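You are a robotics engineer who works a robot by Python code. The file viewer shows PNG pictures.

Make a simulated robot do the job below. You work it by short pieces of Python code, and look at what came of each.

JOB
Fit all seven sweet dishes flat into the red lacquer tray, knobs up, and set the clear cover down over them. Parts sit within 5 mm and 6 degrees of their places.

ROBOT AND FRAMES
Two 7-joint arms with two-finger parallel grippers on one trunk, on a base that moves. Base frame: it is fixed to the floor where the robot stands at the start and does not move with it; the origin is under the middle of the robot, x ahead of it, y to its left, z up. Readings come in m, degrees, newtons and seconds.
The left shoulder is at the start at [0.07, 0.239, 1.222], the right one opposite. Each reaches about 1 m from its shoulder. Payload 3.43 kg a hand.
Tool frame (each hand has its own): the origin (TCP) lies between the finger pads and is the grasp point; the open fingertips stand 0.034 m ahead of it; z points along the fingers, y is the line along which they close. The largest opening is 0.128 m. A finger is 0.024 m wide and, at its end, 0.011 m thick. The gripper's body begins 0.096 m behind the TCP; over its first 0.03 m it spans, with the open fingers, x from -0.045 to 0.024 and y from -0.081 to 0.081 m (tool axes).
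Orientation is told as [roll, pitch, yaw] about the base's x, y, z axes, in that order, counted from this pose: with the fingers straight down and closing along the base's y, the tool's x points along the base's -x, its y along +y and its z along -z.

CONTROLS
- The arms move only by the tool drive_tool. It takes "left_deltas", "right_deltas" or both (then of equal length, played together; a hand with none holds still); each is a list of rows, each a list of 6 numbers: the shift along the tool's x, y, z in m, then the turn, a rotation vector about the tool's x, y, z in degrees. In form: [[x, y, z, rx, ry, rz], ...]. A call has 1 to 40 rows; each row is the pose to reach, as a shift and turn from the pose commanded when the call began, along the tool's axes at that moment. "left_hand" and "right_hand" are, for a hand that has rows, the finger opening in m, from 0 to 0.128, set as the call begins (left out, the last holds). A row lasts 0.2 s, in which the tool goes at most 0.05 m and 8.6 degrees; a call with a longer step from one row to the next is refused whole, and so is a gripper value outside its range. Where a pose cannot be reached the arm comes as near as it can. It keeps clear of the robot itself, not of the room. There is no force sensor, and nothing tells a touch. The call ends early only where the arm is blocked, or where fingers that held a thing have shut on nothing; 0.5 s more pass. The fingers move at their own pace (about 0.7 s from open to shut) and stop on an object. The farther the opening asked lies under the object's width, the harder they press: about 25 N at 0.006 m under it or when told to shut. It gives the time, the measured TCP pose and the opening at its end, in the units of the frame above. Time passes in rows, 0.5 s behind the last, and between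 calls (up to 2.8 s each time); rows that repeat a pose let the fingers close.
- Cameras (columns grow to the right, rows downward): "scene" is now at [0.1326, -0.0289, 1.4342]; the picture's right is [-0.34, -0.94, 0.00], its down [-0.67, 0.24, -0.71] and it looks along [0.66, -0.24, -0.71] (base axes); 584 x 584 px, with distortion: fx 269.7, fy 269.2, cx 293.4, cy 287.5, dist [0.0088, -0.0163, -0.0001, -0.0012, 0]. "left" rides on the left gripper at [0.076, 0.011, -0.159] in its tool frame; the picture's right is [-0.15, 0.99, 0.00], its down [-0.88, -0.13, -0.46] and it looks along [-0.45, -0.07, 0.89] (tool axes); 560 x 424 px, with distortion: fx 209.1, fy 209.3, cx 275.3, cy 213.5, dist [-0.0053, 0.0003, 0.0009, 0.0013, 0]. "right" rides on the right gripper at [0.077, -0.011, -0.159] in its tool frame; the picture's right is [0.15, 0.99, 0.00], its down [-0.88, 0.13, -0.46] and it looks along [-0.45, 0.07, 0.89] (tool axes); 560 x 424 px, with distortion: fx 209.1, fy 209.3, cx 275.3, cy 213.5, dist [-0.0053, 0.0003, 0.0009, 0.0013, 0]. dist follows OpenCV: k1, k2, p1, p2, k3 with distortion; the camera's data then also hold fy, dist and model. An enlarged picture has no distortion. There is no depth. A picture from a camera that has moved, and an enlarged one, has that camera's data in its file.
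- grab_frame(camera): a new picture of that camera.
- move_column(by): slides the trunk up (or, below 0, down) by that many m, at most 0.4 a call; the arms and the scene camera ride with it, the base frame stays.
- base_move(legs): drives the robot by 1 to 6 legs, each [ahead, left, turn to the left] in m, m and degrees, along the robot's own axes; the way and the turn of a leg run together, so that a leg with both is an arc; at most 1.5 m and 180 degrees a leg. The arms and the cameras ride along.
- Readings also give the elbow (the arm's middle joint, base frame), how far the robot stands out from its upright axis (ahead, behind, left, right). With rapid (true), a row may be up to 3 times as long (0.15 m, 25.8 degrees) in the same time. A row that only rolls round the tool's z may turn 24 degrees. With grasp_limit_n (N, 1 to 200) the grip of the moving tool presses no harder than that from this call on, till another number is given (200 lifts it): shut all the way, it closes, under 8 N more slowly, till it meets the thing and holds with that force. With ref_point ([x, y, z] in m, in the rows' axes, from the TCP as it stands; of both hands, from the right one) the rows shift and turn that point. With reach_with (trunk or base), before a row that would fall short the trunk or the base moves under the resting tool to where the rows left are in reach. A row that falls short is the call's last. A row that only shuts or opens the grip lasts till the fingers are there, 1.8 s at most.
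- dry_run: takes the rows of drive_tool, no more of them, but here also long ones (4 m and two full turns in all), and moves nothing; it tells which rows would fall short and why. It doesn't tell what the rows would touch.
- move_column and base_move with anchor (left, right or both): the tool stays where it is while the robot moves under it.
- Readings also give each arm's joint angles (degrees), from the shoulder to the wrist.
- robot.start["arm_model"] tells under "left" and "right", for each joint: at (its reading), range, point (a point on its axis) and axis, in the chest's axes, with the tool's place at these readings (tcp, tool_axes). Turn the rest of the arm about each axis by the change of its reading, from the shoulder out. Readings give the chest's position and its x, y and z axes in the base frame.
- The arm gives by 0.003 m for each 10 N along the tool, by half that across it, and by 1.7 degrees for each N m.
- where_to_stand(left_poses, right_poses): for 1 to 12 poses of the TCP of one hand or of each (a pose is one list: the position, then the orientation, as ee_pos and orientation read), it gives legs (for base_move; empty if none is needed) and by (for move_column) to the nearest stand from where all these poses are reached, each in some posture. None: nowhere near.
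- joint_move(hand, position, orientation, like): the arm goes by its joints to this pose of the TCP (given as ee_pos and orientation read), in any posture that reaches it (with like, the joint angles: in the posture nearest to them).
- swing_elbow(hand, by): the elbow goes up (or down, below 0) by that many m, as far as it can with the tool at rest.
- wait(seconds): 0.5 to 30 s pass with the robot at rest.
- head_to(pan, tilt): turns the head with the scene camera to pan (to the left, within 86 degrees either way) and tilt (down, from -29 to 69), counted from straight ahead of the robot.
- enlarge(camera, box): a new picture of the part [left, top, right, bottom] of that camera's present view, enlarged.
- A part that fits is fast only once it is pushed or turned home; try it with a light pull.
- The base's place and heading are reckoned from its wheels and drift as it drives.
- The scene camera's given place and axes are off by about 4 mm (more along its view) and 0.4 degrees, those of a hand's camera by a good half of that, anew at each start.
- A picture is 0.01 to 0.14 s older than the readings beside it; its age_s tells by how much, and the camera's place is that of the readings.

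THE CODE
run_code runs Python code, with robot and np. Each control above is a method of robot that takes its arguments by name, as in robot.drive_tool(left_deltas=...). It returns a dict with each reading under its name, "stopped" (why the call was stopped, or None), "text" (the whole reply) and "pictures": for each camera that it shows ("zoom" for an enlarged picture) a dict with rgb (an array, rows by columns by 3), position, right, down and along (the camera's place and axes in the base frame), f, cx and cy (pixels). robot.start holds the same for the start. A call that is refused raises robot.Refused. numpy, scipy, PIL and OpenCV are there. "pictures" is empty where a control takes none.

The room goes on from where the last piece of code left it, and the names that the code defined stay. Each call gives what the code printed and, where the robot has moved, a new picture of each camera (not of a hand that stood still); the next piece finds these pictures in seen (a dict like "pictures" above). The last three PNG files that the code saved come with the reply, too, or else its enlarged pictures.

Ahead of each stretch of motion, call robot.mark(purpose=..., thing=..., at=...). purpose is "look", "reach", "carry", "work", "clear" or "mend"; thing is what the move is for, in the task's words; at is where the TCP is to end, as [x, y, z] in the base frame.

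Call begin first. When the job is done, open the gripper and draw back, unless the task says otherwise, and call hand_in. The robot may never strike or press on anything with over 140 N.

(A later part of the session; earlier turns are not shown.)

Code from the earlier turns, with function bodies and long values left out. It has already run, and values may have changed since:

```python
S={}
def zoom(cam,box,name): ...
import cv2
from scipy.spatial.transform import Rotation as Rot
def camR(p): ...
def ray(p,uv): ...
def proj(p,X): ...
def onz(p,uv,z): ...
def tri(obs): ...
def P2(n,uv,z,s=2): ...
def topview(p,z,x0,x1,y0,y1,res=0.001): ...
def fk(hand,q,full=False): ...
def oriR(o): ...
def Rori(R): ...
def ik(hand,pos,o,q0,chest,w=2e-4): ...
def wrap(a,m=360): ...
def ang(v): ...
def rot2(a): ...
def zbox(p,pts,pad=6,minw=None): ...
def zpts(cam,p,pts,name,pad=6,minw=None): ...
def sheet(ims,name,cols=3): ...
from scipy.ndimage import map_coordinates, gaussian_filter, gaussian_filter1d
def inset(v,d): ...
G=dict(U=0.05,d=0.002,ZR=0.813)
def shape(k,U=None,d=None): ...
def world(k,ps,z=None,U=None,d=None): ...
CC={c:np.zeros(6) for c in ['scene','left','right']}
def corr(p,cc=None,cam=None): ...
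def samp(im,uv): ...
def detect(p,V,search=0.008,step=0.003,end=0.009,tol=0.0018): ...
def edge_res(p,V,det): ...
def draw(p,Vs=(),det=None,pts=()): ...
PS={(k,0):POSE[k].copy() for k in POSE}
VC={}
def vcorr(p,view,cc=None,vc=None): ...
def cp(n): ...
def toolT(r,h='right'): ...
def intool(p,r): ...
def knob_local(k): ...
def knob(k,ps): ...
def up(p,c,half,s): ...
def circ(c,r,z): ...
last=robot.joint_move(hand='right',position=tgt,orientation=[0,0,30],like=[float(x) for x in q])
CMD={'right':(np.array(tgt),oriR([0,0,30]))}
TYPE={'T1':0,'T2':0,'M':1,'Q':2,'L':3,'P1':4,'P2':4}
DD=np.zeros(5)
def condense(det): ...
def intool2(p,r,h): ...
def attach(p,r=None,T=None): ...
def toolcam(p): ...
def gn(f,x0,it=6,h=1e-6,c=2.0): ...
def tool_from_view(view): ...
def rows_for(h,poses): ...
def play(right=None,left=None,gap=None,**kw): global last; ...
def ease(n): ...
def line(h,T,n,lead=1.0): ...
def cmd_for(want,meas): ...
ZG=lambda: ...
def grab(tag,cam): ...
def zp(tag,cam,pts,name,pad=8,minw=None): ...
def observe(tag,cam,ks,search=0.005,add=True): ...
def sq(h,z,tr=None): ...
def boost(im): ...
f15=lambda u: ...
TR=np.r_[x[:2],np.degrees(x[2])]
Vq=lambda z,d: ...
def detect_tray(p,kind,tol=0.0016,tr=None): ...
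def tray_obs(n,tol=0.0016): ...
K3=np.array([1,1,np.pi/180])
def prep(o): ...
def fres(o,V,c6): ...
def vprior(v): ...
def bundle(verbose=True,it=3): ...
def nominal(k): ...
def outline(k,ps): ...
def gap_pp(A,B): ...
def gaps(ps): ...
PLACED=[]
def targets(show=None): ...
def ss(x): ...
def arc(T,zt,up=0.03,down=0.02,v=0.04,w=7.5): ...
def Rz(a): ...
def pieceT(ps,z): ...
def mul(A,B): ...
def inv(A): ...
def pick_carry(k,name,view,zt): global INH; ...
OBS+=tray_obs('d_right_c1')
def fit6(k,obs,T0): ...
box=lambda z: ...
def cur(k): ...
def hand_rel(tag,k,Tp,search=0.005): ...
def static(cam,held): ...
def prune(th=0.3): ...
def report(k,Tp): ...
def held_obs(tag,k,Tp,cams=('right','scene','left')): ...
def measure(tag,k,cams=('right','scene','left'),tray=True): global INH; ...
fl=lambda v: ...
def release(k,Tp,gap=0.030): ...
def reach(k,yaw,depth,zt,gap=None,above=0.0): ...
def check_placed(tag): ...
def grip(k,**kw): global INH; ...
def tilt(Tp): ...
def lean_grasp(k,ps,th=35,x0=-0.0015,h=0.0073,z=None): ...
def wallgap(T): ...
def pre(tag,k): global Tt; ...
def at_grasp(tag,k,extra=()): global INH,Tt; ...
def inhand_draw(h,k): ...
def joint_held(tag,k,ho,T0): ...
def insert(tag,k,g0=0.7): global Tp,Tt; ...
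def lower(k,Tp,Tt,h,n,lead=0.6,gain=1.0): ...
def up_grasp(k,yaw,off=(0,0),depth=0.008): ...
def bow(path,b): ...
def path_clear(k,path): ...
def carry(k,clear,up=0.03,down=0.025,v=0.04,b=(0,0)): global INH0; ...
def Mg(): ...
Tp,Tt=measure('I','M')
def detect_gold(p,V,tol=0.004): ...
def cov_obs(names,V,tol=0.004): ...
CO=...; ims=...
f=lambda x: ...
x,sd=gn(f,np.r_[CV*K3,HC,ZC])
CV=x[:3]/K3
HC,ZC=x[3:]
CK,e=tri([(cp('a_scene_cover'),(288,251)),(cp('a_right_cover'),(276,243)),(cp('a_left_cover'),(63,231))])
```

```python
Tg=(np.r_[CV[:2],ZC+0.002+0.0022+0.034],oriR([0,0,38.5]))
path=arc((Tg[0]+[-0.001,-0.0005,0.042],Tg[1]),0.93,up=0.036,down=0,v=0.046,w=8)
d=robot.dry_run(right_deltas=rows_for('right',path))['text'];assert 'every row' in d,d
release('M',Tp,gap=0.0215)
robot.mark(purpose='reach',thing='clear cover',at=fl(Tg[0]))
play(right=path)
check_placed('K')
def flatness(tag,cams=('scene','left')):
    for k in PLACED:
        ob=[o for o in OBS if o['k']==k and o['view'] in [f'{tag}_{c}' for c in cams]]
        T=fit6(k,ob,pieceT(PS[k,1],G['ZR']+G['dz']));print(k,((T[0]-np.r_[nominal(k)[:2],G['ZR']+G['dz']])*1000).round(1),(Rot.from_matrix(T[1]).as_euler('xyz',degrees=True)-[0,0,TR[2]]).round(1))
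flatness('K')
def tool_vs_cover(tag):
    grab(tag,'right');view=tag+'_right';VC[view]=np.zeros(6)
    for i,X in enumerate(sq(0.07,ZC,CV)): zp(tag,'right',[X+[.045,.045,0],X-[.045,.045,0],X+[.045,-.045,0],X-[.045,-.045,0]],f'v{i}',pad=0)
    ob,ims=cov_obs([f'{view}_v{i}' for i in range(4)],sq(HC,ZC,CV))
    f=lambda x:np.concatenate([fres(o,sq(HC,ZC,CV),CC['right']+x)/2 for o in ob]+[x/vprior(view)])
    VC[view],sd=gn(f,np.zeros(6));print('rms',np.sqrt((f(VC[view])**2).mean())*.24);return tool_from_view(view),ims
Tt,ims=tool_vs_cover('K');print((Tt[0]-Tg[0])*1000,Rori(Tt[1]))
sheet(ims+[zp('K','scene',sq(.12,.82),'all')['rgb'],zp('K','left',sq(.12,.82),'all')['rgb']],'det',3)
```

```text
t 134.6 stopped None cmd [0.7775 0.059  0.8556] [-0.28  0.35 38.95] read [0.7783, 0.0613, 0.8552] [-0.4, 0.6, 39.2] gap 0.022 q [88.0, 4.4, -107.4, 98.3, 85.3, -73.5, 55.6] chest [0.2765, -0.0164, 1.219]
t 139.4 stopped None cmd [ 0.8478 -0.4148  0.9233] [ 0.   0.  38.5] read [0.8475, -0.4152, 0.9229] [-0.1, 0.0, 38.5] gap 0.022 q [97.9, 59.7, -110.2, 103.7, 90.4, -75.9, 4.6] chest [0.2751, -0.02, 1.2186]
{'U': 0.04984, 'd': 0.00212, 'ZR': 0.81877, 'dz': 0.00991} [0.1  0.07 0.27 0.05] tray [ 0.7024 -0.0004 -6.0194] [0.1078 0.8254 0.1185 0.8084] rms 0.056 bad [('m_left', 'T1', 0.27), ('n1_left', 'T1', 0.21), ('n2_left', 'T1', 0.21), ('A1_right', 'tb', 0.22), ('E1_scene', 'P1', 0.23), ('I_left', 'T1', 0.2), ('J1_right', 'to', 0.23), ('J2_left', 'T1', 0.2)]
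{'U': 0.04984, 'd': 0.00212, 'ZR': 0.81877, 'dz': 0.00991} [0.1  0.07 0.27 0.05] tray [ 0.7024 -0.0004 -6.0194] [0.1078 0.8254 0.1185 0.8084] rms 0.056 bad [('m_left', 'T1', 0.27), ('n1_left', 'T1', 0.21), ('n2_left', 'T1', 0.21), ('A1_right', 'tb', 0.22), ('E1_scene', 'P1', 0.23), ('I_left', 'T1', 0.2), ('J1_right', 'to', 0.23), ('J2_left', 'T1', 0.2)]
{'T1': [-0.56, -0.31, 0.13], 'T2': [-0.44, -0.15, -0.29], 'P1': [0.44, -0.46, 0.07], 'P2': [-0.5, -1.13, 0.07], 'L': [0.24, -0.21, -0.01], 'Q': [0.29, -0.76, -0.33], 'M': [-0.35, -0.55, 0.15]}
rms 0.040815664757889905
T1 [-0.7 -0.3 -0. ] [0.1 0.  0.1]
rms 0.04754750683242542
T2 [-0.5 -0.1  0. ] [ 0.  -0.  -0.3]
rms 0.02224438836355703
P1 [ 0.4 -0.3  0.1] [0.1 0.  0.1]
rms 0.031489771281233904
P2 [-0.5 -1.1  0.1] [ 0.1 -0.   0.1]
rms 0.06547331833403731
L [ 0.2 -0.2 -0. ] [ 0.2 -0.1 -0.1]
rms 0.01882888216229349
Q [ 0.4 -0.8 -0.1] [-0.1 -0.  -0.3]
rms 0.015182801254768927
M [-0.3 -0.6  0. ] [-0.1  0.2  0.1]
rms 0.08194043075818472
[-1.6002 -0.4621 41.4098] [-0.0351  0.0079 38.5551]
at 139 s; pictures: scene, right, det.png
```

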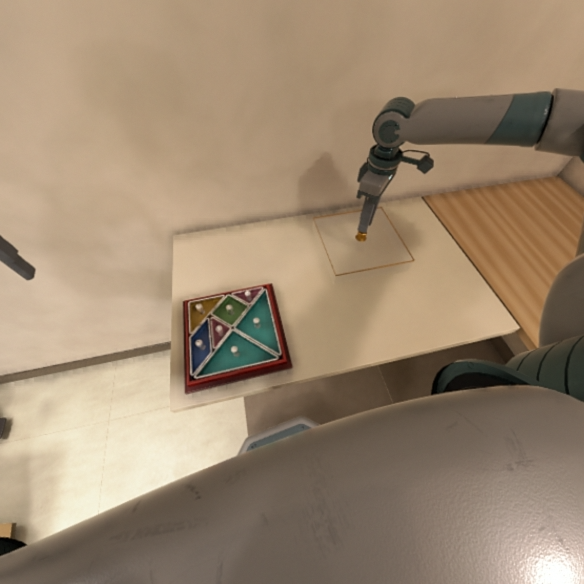

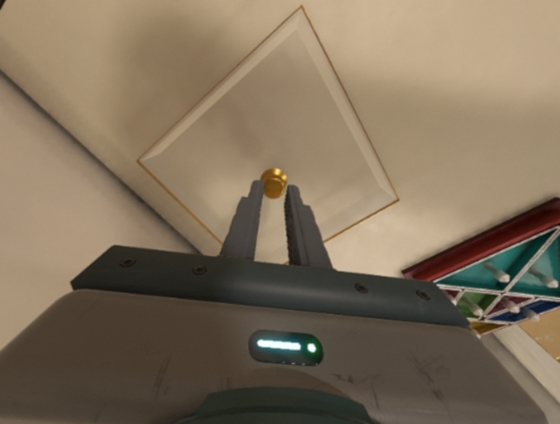

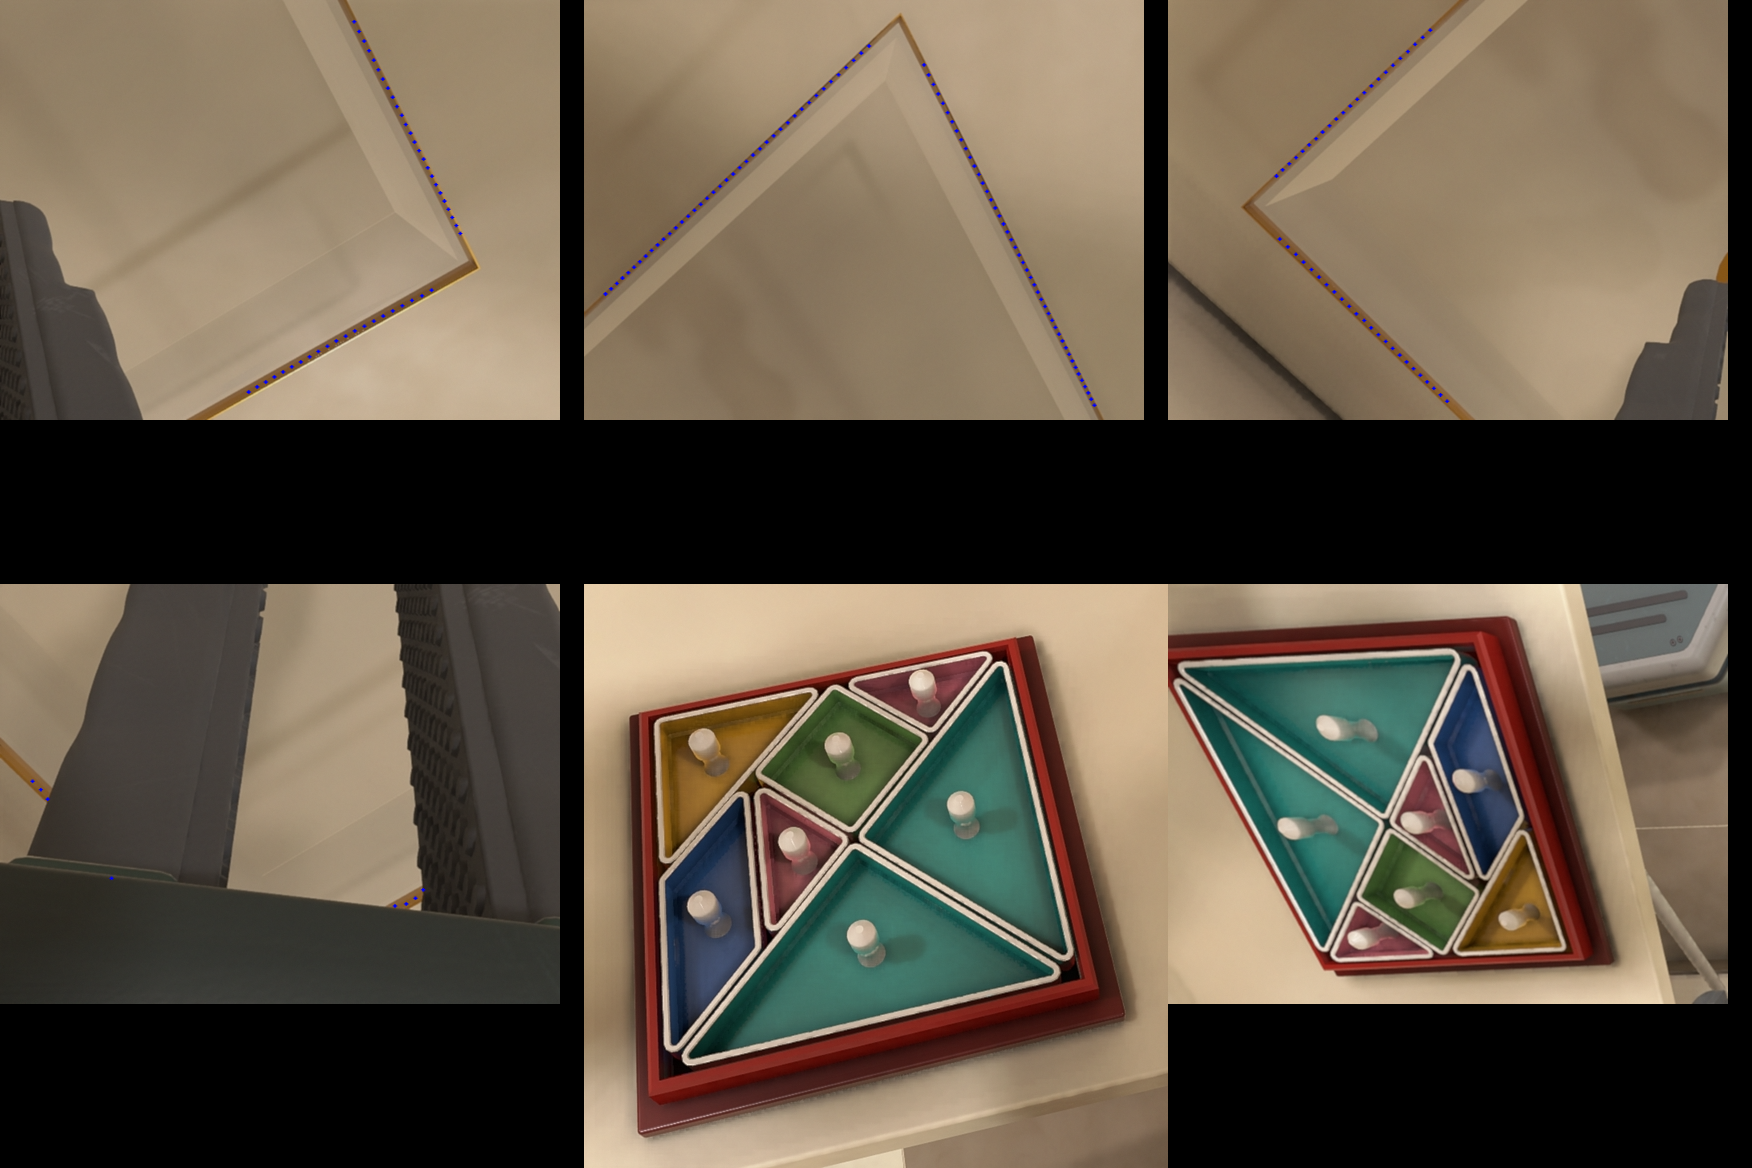

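```python
play(right=line('right',cmd_for(Tg,Tt),7,0.3),gap=0.045)
Tt,ims=tool_vs_cover('N');INH=mul(inv(Tt),pieceT(CV,ZC));print('cover in tool',INH[0]*1000);assert np.abs(INH[0][:2]).max()<0.0025 and INH[0][2]<0.0405
play(right=[CMD['right']]*3,gap=0.0);assert 0.021<last['right_finger_gap']<0.029
INH=(INH[0]*[1,0,1],INH[1]);INH0=INH
ZS=ZC+G['dz']
T=mul(pieceT(TR,ZS),inv(INH));robot.mark(purpose='carry',thing='clear cover',at=fl(T[0]))
play(right=line('right',(CMD['right'][0]+[0,0,0.009],CMD['right'][1]),3))
def measure_cover(tag,cams=('right','scene','left'),T0=None,held=True):
    global INH
    import io,contextlib
    T0=T0 or mul(toolT(last),INH);sh=sq(HC,0,np.zeros(3));V=sh@T0[1].T+T0[0];names=[]
    near=np.linalg.norm(T0[0][:2]-TR[:2])<0.1
    for cam in cams:
        observe(tag,cam,[(k,1) for k in PLACED] if near or cam!='right' else [],search=0.002);VC.setdefault(f'{tag}_{cam}',np.zeros(6))
        for i,X in enumerate(sq(0.07,0,np.zeros(3))@T0[1].T+T0[0]):
            zp(tag,cam,[X+[.05,.05,0],X-[.05,.05,0],X+[.05,-.05,0],X-[.05,-.05,0]],f'v{i}',pad=0);names.append(f'{tag}_{cam}_v{i}')
    with contextlib.redirect_stdout(io.StringIO()): bundle(False,2);prune();bundle(False,1)
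    ho,ims=cov_obs(names,V);views=[f'{tag}_{c}' for c in cams];so=[o for o in OBS if o['view'] in views]
    SV=[world(o['k'],PS[o['k'],1],G['ZR']+G['dz'],d=G['d']+DD[TYPE[o['k']]]) for o in so]
    def T(x): return T0[0]+x[:3],Rot.from_rotvec(x[3:6]).as_matrix()@T0[1]
    def f(x):
        t,R=T(x);vc={v:x[6+6*i:12+6*i] for i,v in enumerate(views)};V=sh@R.T+t
        return np.concatenate([fres(o,V,CC[o['p']['cam']]+vc[o['view']])/2 for o in ho]+[fres(o,W,CC[o['p']['cam']]+vc[o['view']]) for o,W in zip(so,SV)]+[vc[v]/vprior(v) for v in views]+[x[:6]/0.03])
    x,sd=gn(f,np.r_[np.zeros(6),np.concatenate([VC[v] for v in views])],4,c=1.5)
    for i,v in enumerate(views): VC[v]=x[6+6*i:12+6*i]
    n=sum(len(o['cd']) for o in ho);Tp=T(x);eu=Rot.from_matrix(Tp[1]).as_euler('xyz',degrees=True)
    print('rms',round(np.sqrt((f(x)[:n]**2).mean())*.24,3),'cover',Tp[0],eu.round(2),'skirt off mm',((Tp[0]-Tp[1][:,2]*0.044)[:2]-TR[:2])*1000,'deg',round(eu[2]-TR[2],2),'above seat',round((Tp[0][2]-ZS)*1000,2))
    Tt=None
    if held:
        Tt=tool_from_view(tag+'_right');INH=mul(inv(Tt),Tp);D=mul(inv(INH0),INH);print('in-hand change',(D[0]*1000).round(2),Rot.from_matrix(D[1]).as_rotvec(degrees=True).round(2),'tool-cmd',((Tt[0]-CMD['right'][0])*1000).round(2))
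    sheet([cv2.resize(i,None,fx=.7,fy=.7,interpolation=cv2.INTER_AREA) for i in ims],'det',4);return Tp,Tt
Tp,Tt=measure_cover('O',('right','scene'))
```

```text
t 141.3 stopped None cmd [ 0.8494 -0.4143  0.8819] [ 0.04 -0.01 38.44] read [0.8503, -0.413, 0.882] [0.0, 0.1, 38.5] gap 0.0447 q [93.4, 58.3, -111.2, 101.6, 87.8, -71.6, 4.7] chest [0.2747, -0.0188, 1.2211]
rms 0.1263757731647166
cover in tool [ 1.7414  0.3299 38.0685]
t 142.5 stopped None cmd [ 0.8494 -0.4143  0.8819] [ 0.04 -0.01 38.44] read [0.8502, -0.413, 0.8824] [-0.1, 0.1, 38.6] gap 0.0251 q [93.5, 58.3, -111.2, 101.6, 87.9, -71.7, 4.6] chest [0.2748, -0.0187, 1.2213]
t 143.7 stopped None cmd [ 0.8494 -0.4143  0.8909] [ 0.04 -0.01 38.44] read [0.8516, -0.4138, 0.8894] [0.0, 0.1, 38.6] gap 0.0251 q [94.1, 58.5, -110.8, 101.9, 88.4, -72.6, 4.5] chest [0.2751, -0.019, 1.2213]
rms 0.075 cover [ 0.849  -0.4151  0.8511] [-0.04 -0.13 -6.77] skirt off mm [ 146.7241 -414.7123] deg -0.75 above seat -1.94
in-hand change [-0.36 -0.03 -0.44] [-0.07 -0.17 -0.08] tool-cmd [ 1.46  0.4  -1.32]
at 144 s; pictures: scene, right, det.png
```

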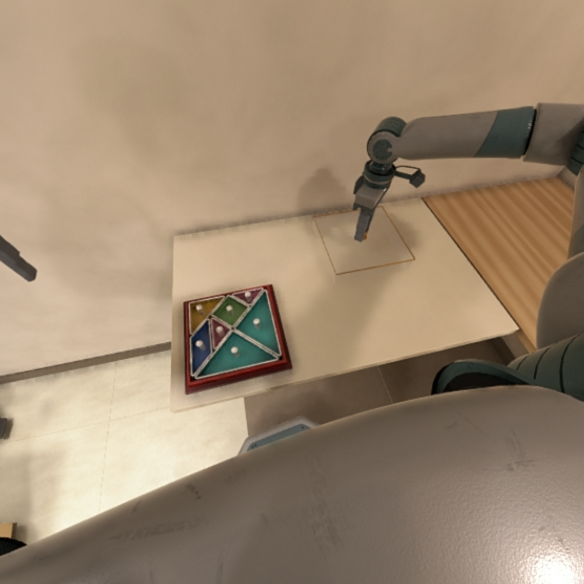

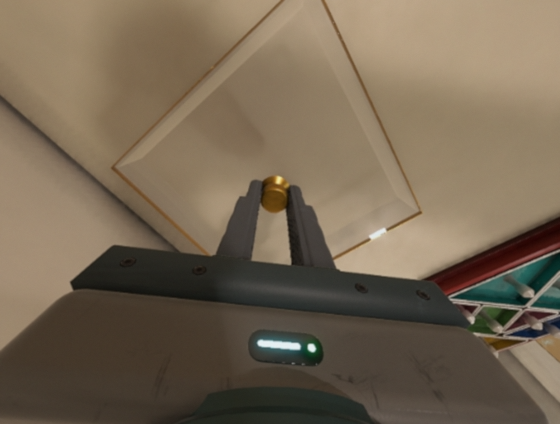

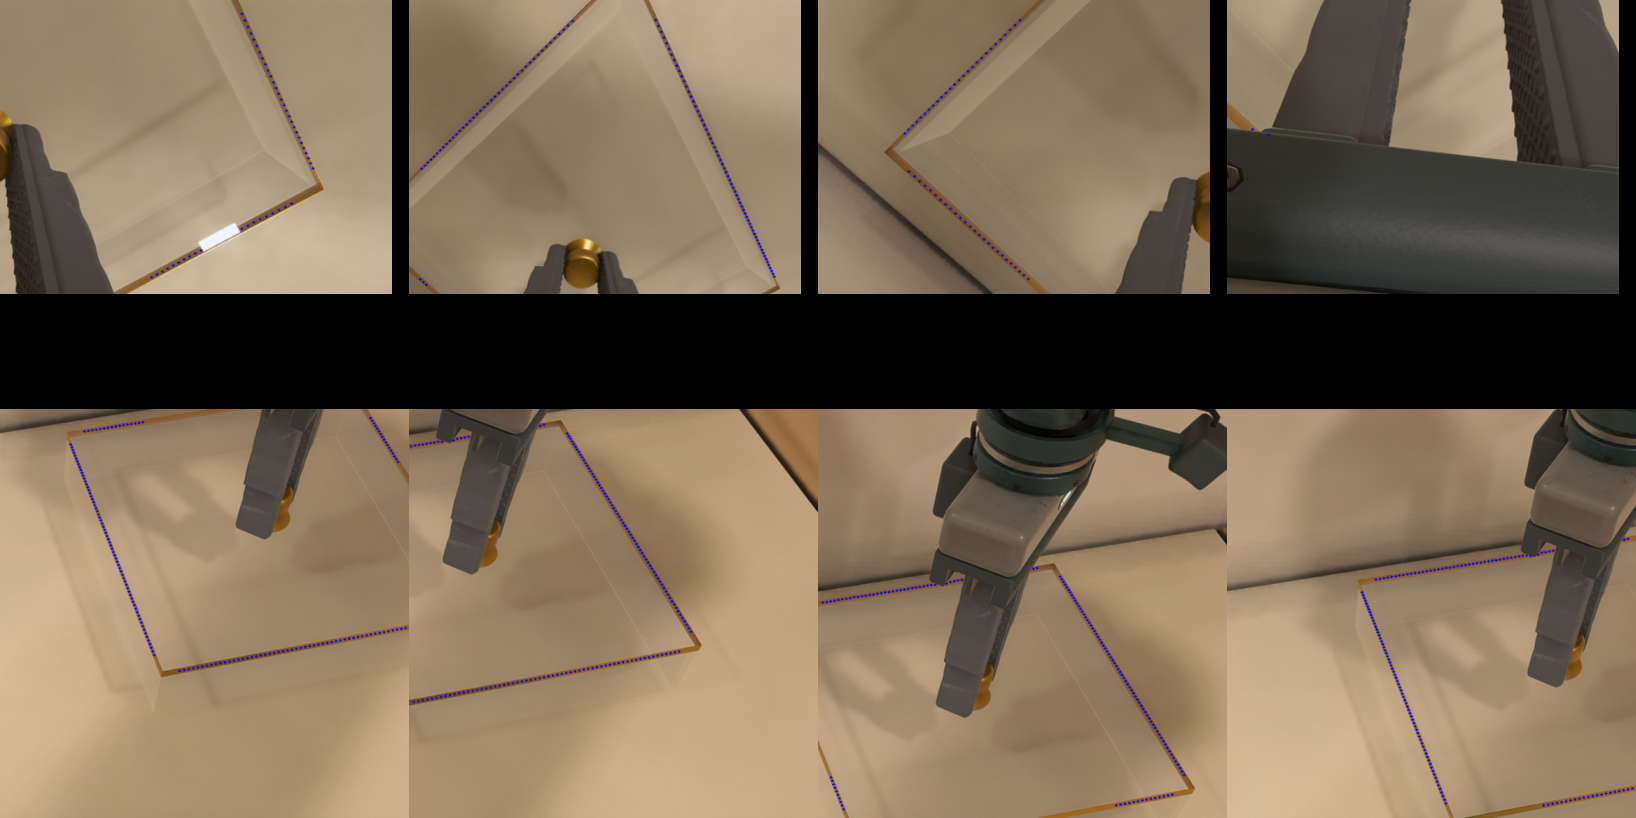

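```python
T=mul(pieceT(TR,ZS),inv(INH))
path=arc((T[0]+[-0.0009,-0.0014,0.027],T[1]),T[0][2]+0.06,up=0.02,down=0.03,v=0.035,w=5)
m=1
for a,b in zip(path[:-1],path[1:]):
    for s in(0,.25,.5,.75):
        t,R=mul((a[0]+(b[0]-a[0])*s,a[1]),INH);P=(sq(0.111,0,np.zeros(3))@R.T+t)[:,:2].astype(np.float32);zb=t[2]-0.0446
        for j in PLACED:
            c=knob(j,PS[j,1]);m=min(m,max(abs(cv2.pointPolygonTest(P*1000,(c[0]*1000,c[1]*1000),True))/1000-0.009,zb-0.847))
        if 0.01<np.linalg.norm(t[:2]-TR[:2])<0.27: m=min(m,zb-0.83)
d=robot.dry_run(right_deltas=rows_for('right',path))['text'];print(len(path),m,d);assert m>0.012 and 'every row' in d
play(right=path)
Tp,Tt=measure_cover('P')
```

```text
29 0.01902211924704278 every row is in reach
t 150.6 stopped None cmd [ 0.7034 -0.0007  0.9185] [ 0.14  0.21 39.37] read [0.7047, 0.0005, 0.9185] [0.2, 0.1, 39.3] gap 0.0251 q [93.8, 12.7, -105.2, 119.8, 85.9, -75.6, 67.7] chest [0.2756, -0.0159, 1.2219]
rms 0.156 cover [ 0.7027 -0.0008  0.8799] [-0.02  0.2  -6.11] skirt off mm [ 0.1125 -0.4068] deg -0.09 above seat 26.85
in-hand change [-0.15  0.07  0.08] [-0.22  0.1  -0.08] tool-cmd [ 0.91  0.85 -0.66]
at 151 s; pictures: scene, right, det.png
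```

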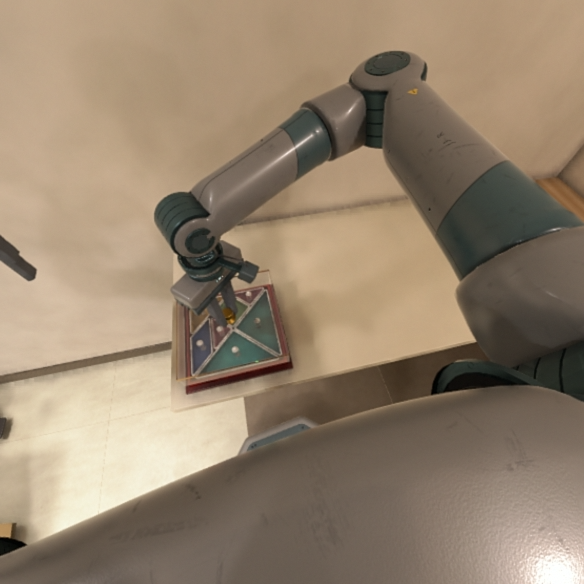

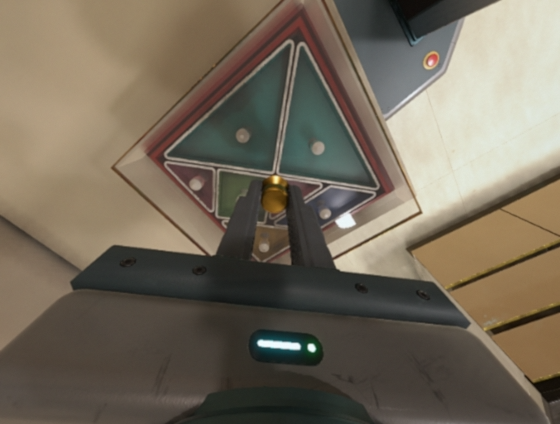

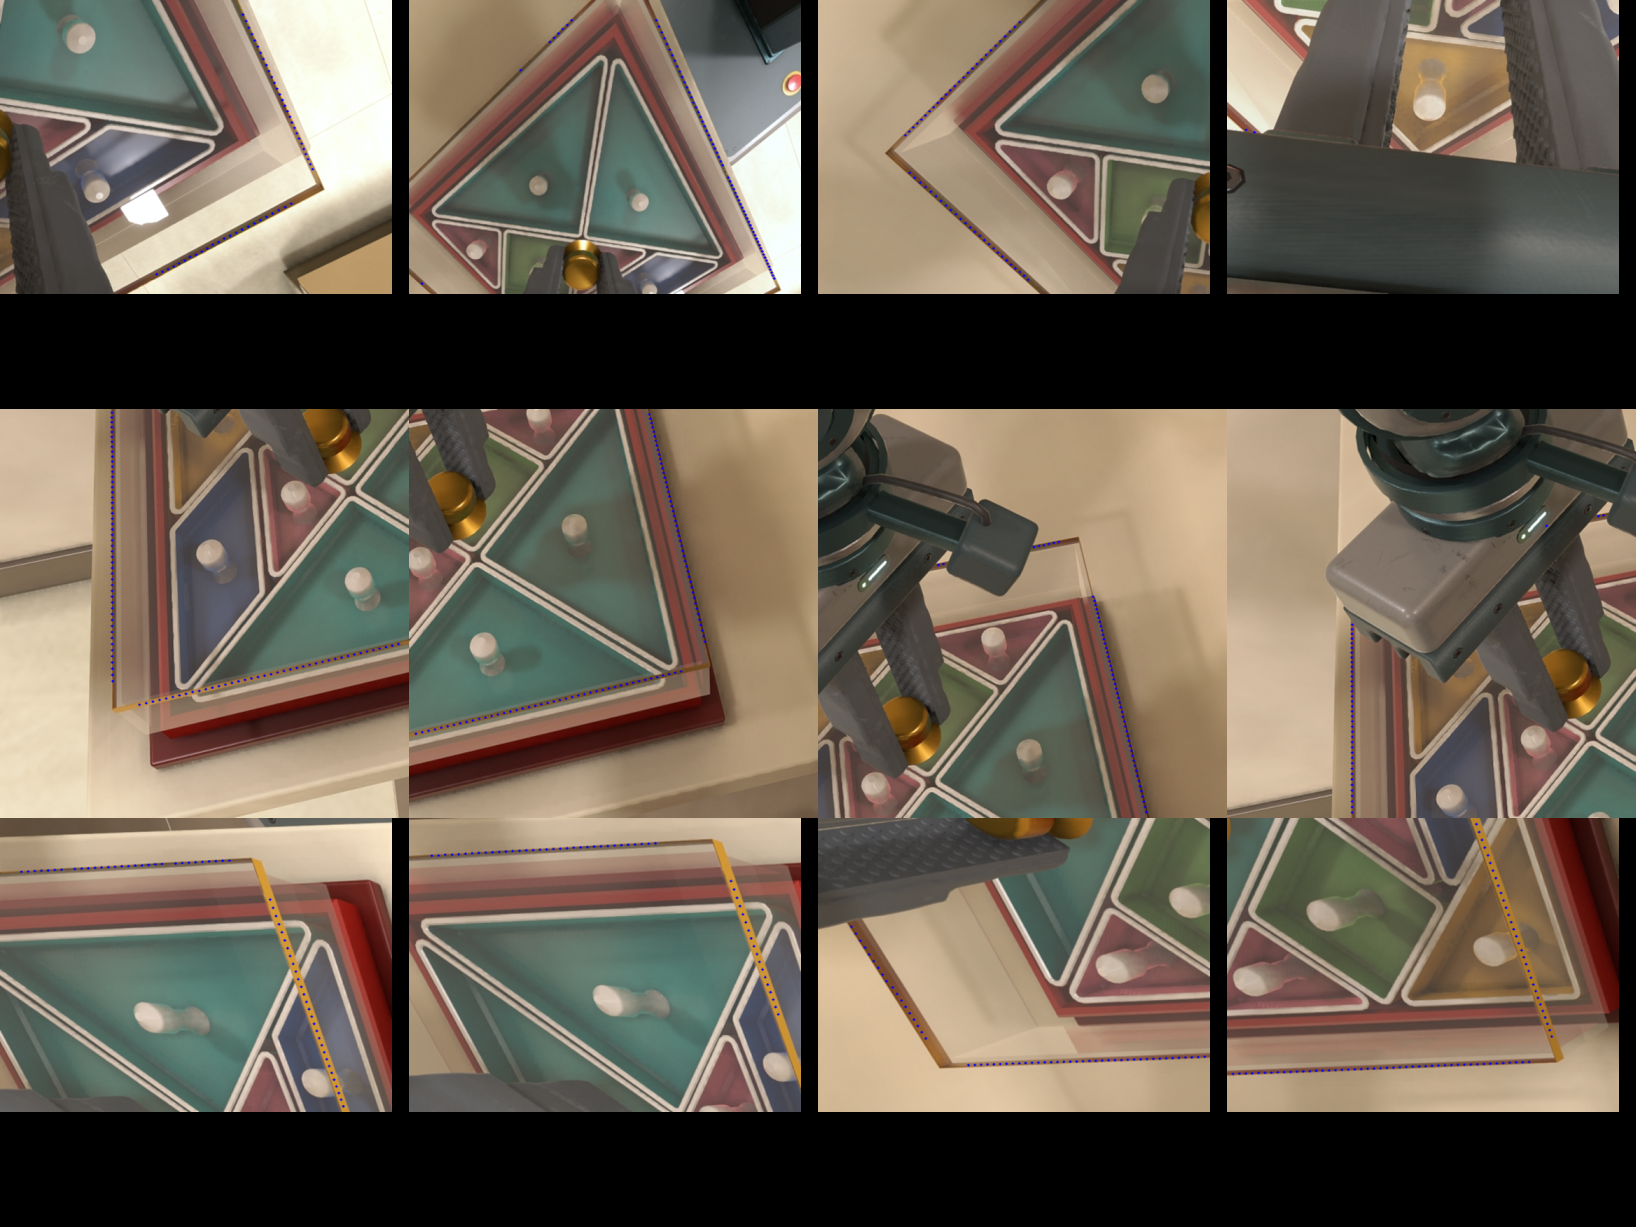

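```python
def lower_cover(h,n,gain,lead):
    tg=pieceT(TR,ZS+h);tg=(np.r_[Tp[0][:2]+gain*(tg[0]-Tp[0])[:2],tg[0][2]],Rot.from_rotvec(gain*Rot.from_matrix(tg[1]@Tp[1].T).as_rotvec()).as_matrix()@Tp[1])
    play(right=line('right',cmd_for(mul(tg,inv(INH)),Tt),n,lead))
lower_cover(0.009,5,0.7,0.2)
Tp,Tt=measure_cover('Q')
assert Tp[0][2]-ZS<0.012 and tilt(Tp)<1.0,'caught'
lower_cover(-0.0012,4,0.6,0.4)
Tp,Tt=measure_cover('R')
```

```text
t 152.0 stopped None cmd [ 0.7031 -0.0004  0.9007] [ 0.05  0.11 39.44] read [0.7041, -0.0008, 0.9004] [0.2, 0.1, 39.3] gap 0.0251 q [92.1, 12.5, -106.4, 119.4, 83.7, -74.9, 68.0] chest [0.2756, -0.0158, 1.2219]
rms 0.152 cover [ 0.7021 -0.0006  0.8622] [-0.03  0.28 -6.14] skirt off mm [-0.6009 -0.228 ] deg -0.12 above seat 9.19
in-hand change [-0.03  0.1   0.12] [-0.27  0.2  -0.12] tool-cmd [ 0.42  0.66 -0.52]
t 153.0 stopped None cmd [ 0.7032 -0.0002  0.8903] [-0.06 -0.02 39.51] read [0.7036, 0.0012, 0.8906] [-0.1, 0.0, 39.3] gap 0.0251 q [91.3, 12.1, -107.0, 119.0, 82.6, -74.8, 68.2] chest [0.2753, -0.0159, 1.222]
rms 0.157 cover [ 0.7023 -0.0004  0.8538] [-0.21  0.12 -6.08] skirt off mm [-0.2718 -0.1636] deg -0.05 above seat 0.71
in-hand change [-0.03  0.11  0.13] [-0.29  0.34 -0.1 ] tool-cmd [0.35 0.87 1.39]
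at 153 s; pictures: scene, right, det.png
```

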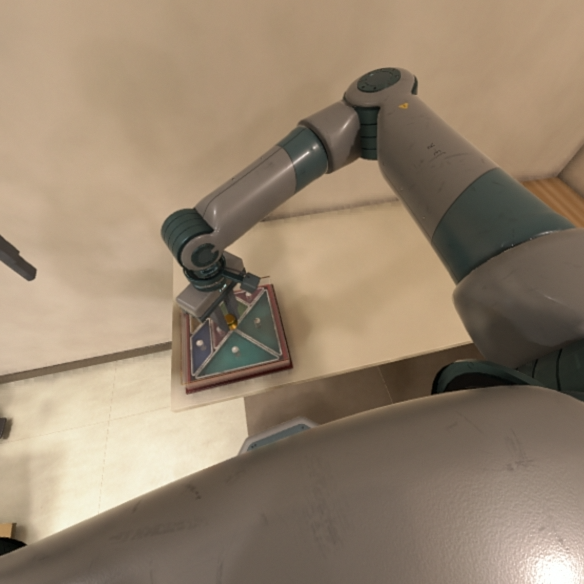

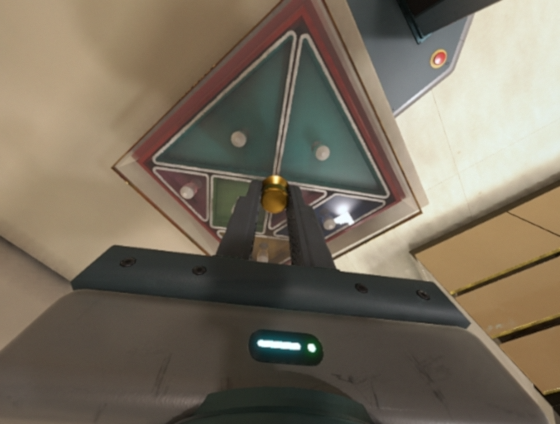

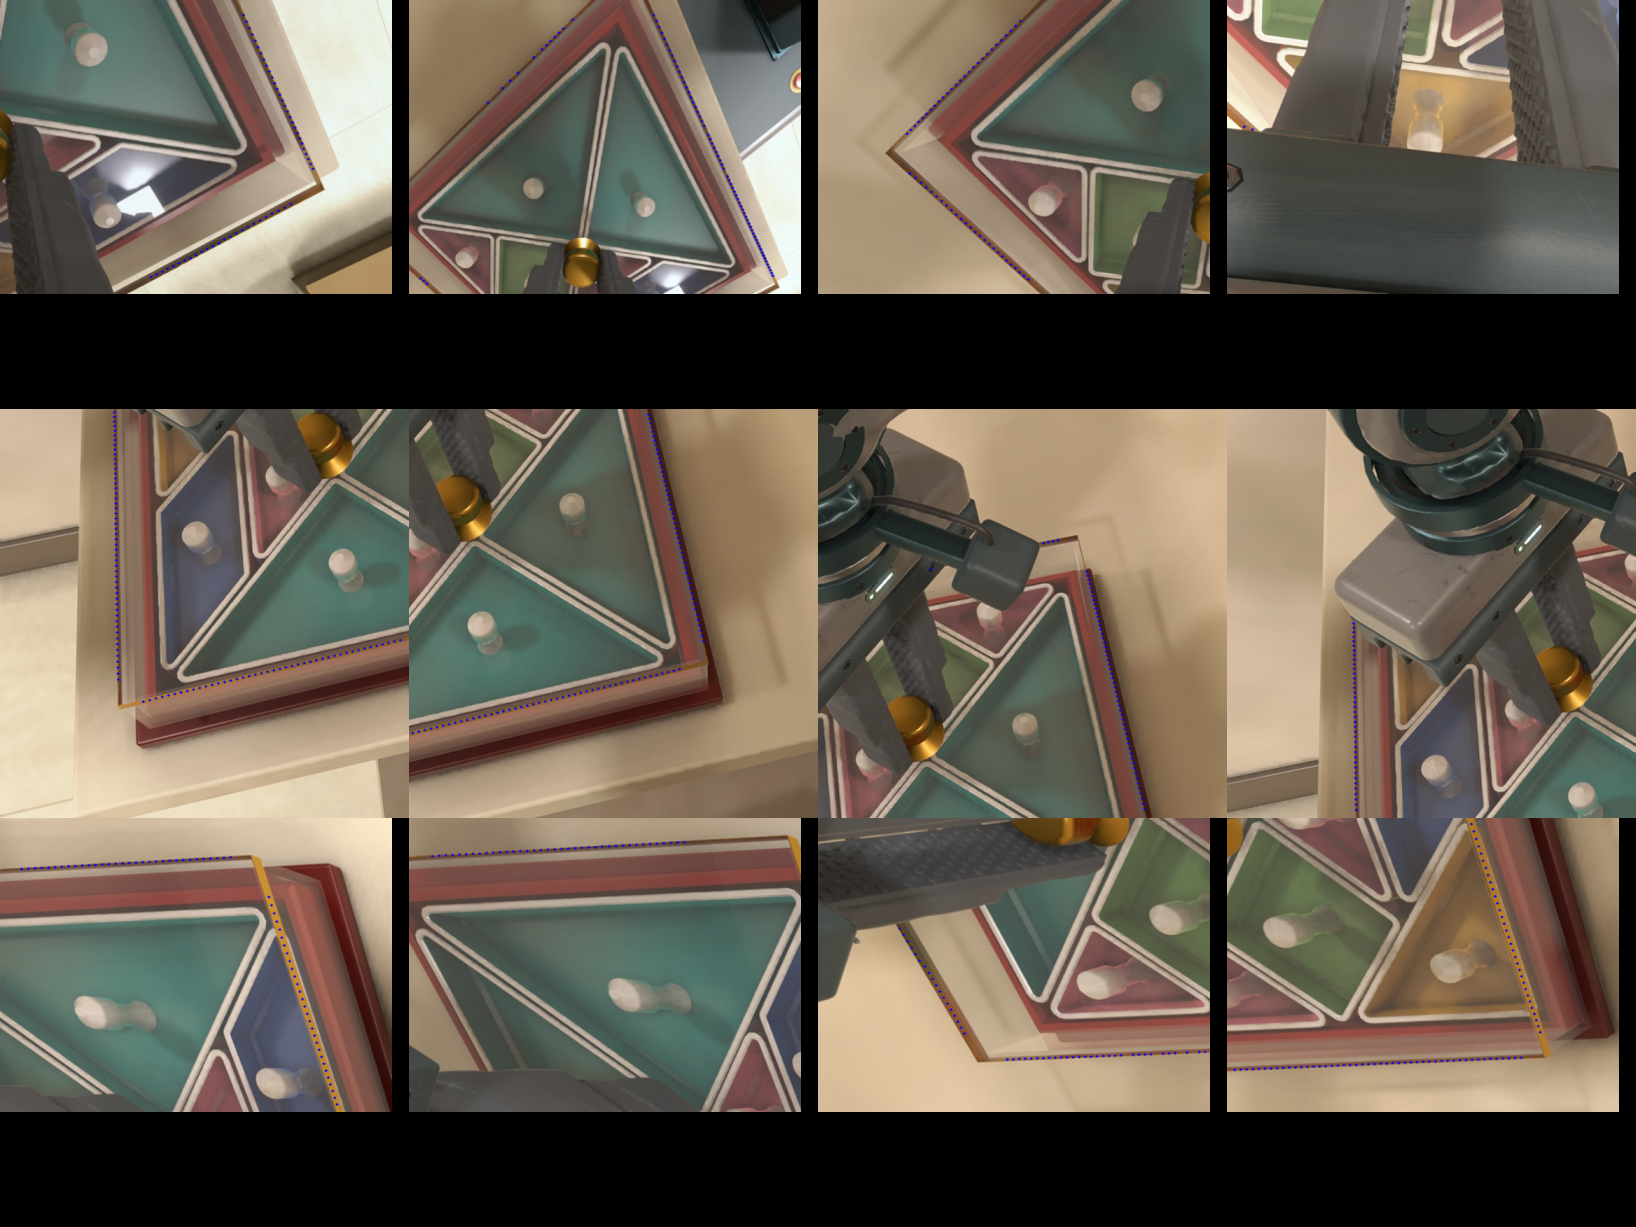

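```python
end=np.array([0.73,-0.24,1.02])
robot.mark(purpose='clear',thing='clear cover',at=fl(end))
path=arc((end,CMD['right'][1]),1.02,up=0.06,down=0,v=0.045)
d=robot.dry_run(right_deltas=rows_for('right',path))['text'];assert 'every row' in d,d
play(right=[CMD['right']],gap=0.06)
play(right=path,gap=0.10)
Tp,_=measure_cover('Z',('scene','left','right'),T0=pieceT(TR,ZS),held=False)
flatness('Z',('scene','left','right'))
sheet([zp('Z','scene',np.vstack([sq(.125,.80),sq(.115,.86)]),'all')['rgb'],zp('Z','left',np.vstack([sq(.125,.80),sq(.115,.86)]),'all')['rgb'],S['Z_left_v3']['rgb']],'det',3)
```

```text
t 153.6 stopped None cmd [ 0.7032 -0.0002  0.8903] [-0.06 -0.02 39.51] read [0.7039, -0.0018, 0.8905] [0.0, 0.1, 39.3] gap 0.06 q [91.2, 12.3, -107.1, 119.0, 82.5, -74.7, 68.0] chest [0.2753, -0.016, 1.2219]
t 156.5 stopped None cmd [ 0.73 -0.24  1.02] [-0.06 -0.02 39.51] read [0.7306, -0.2393, 1.0185] [0.0, 0.1, 39.3] gap 0.1001 q [104.4, 49.4, -101.6, 130.5, 96.7, -83.6, 40.3] chest [0.2748, -0.0184, 1.2212]
rms 0.241 cover [ 0.7023 -0.0004  0.8538] [ 0.03  0.13 -6.07] skirt off mm [-0.2389 -0.0102] deg -0.05 above seat 0.75
rms 0.04298872622332275
T1 [-0.6 -0.2 -0. ] [ 0.2 -0.   0.1]
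rms 0.06267135213422508
T2 [-0.4 -0.1  0.1] [-0.  -0.1 -0.3]
rms 0.03761762653788788
P1 [ 0.4 -0.4  0.1] [ 0.3 -0.   0.2]
rms 0.03172406388533456
P2 [-0.5 -1.2  0. ] [ 0.  -0.1  0.1]
rms 0.06324221269781168
L [ 0.2 -0.2 -0.1] [-0.2 -0.1 -0. ]
rms 0.024863930908820716
Q [ 0.3 -0.8 -0.1] [ 0.1 -0.1 -0.3]
rms 0.02683984088693003
M [-0.4 -0.5  0. ] [-0.1  0.1  0.2]
at 157 s; pictures: scene, right, det.png
```

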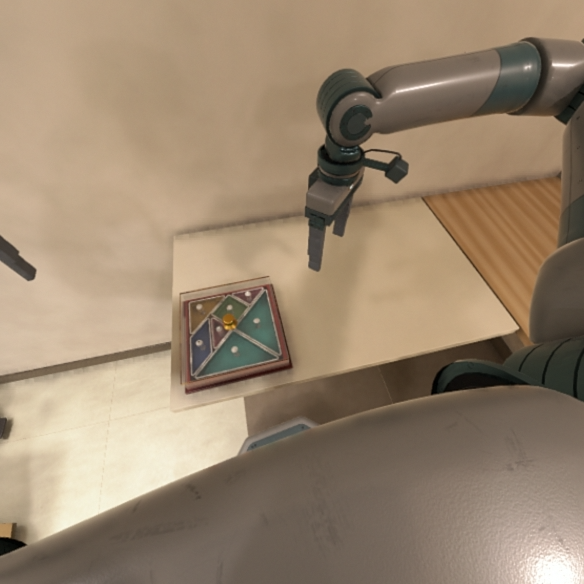

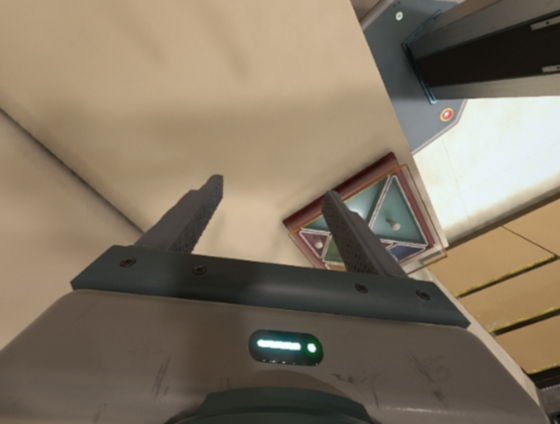

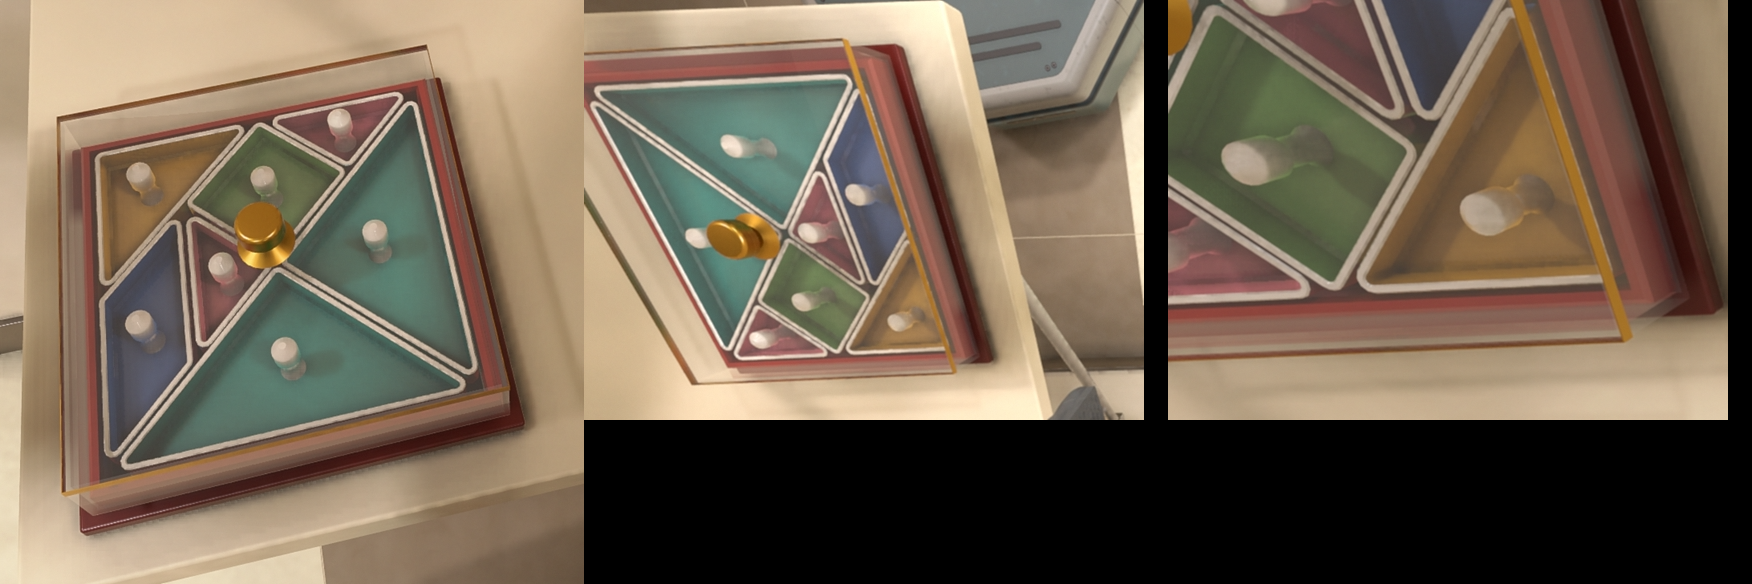

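Request:
hand_in()

```text
Handed in.
```

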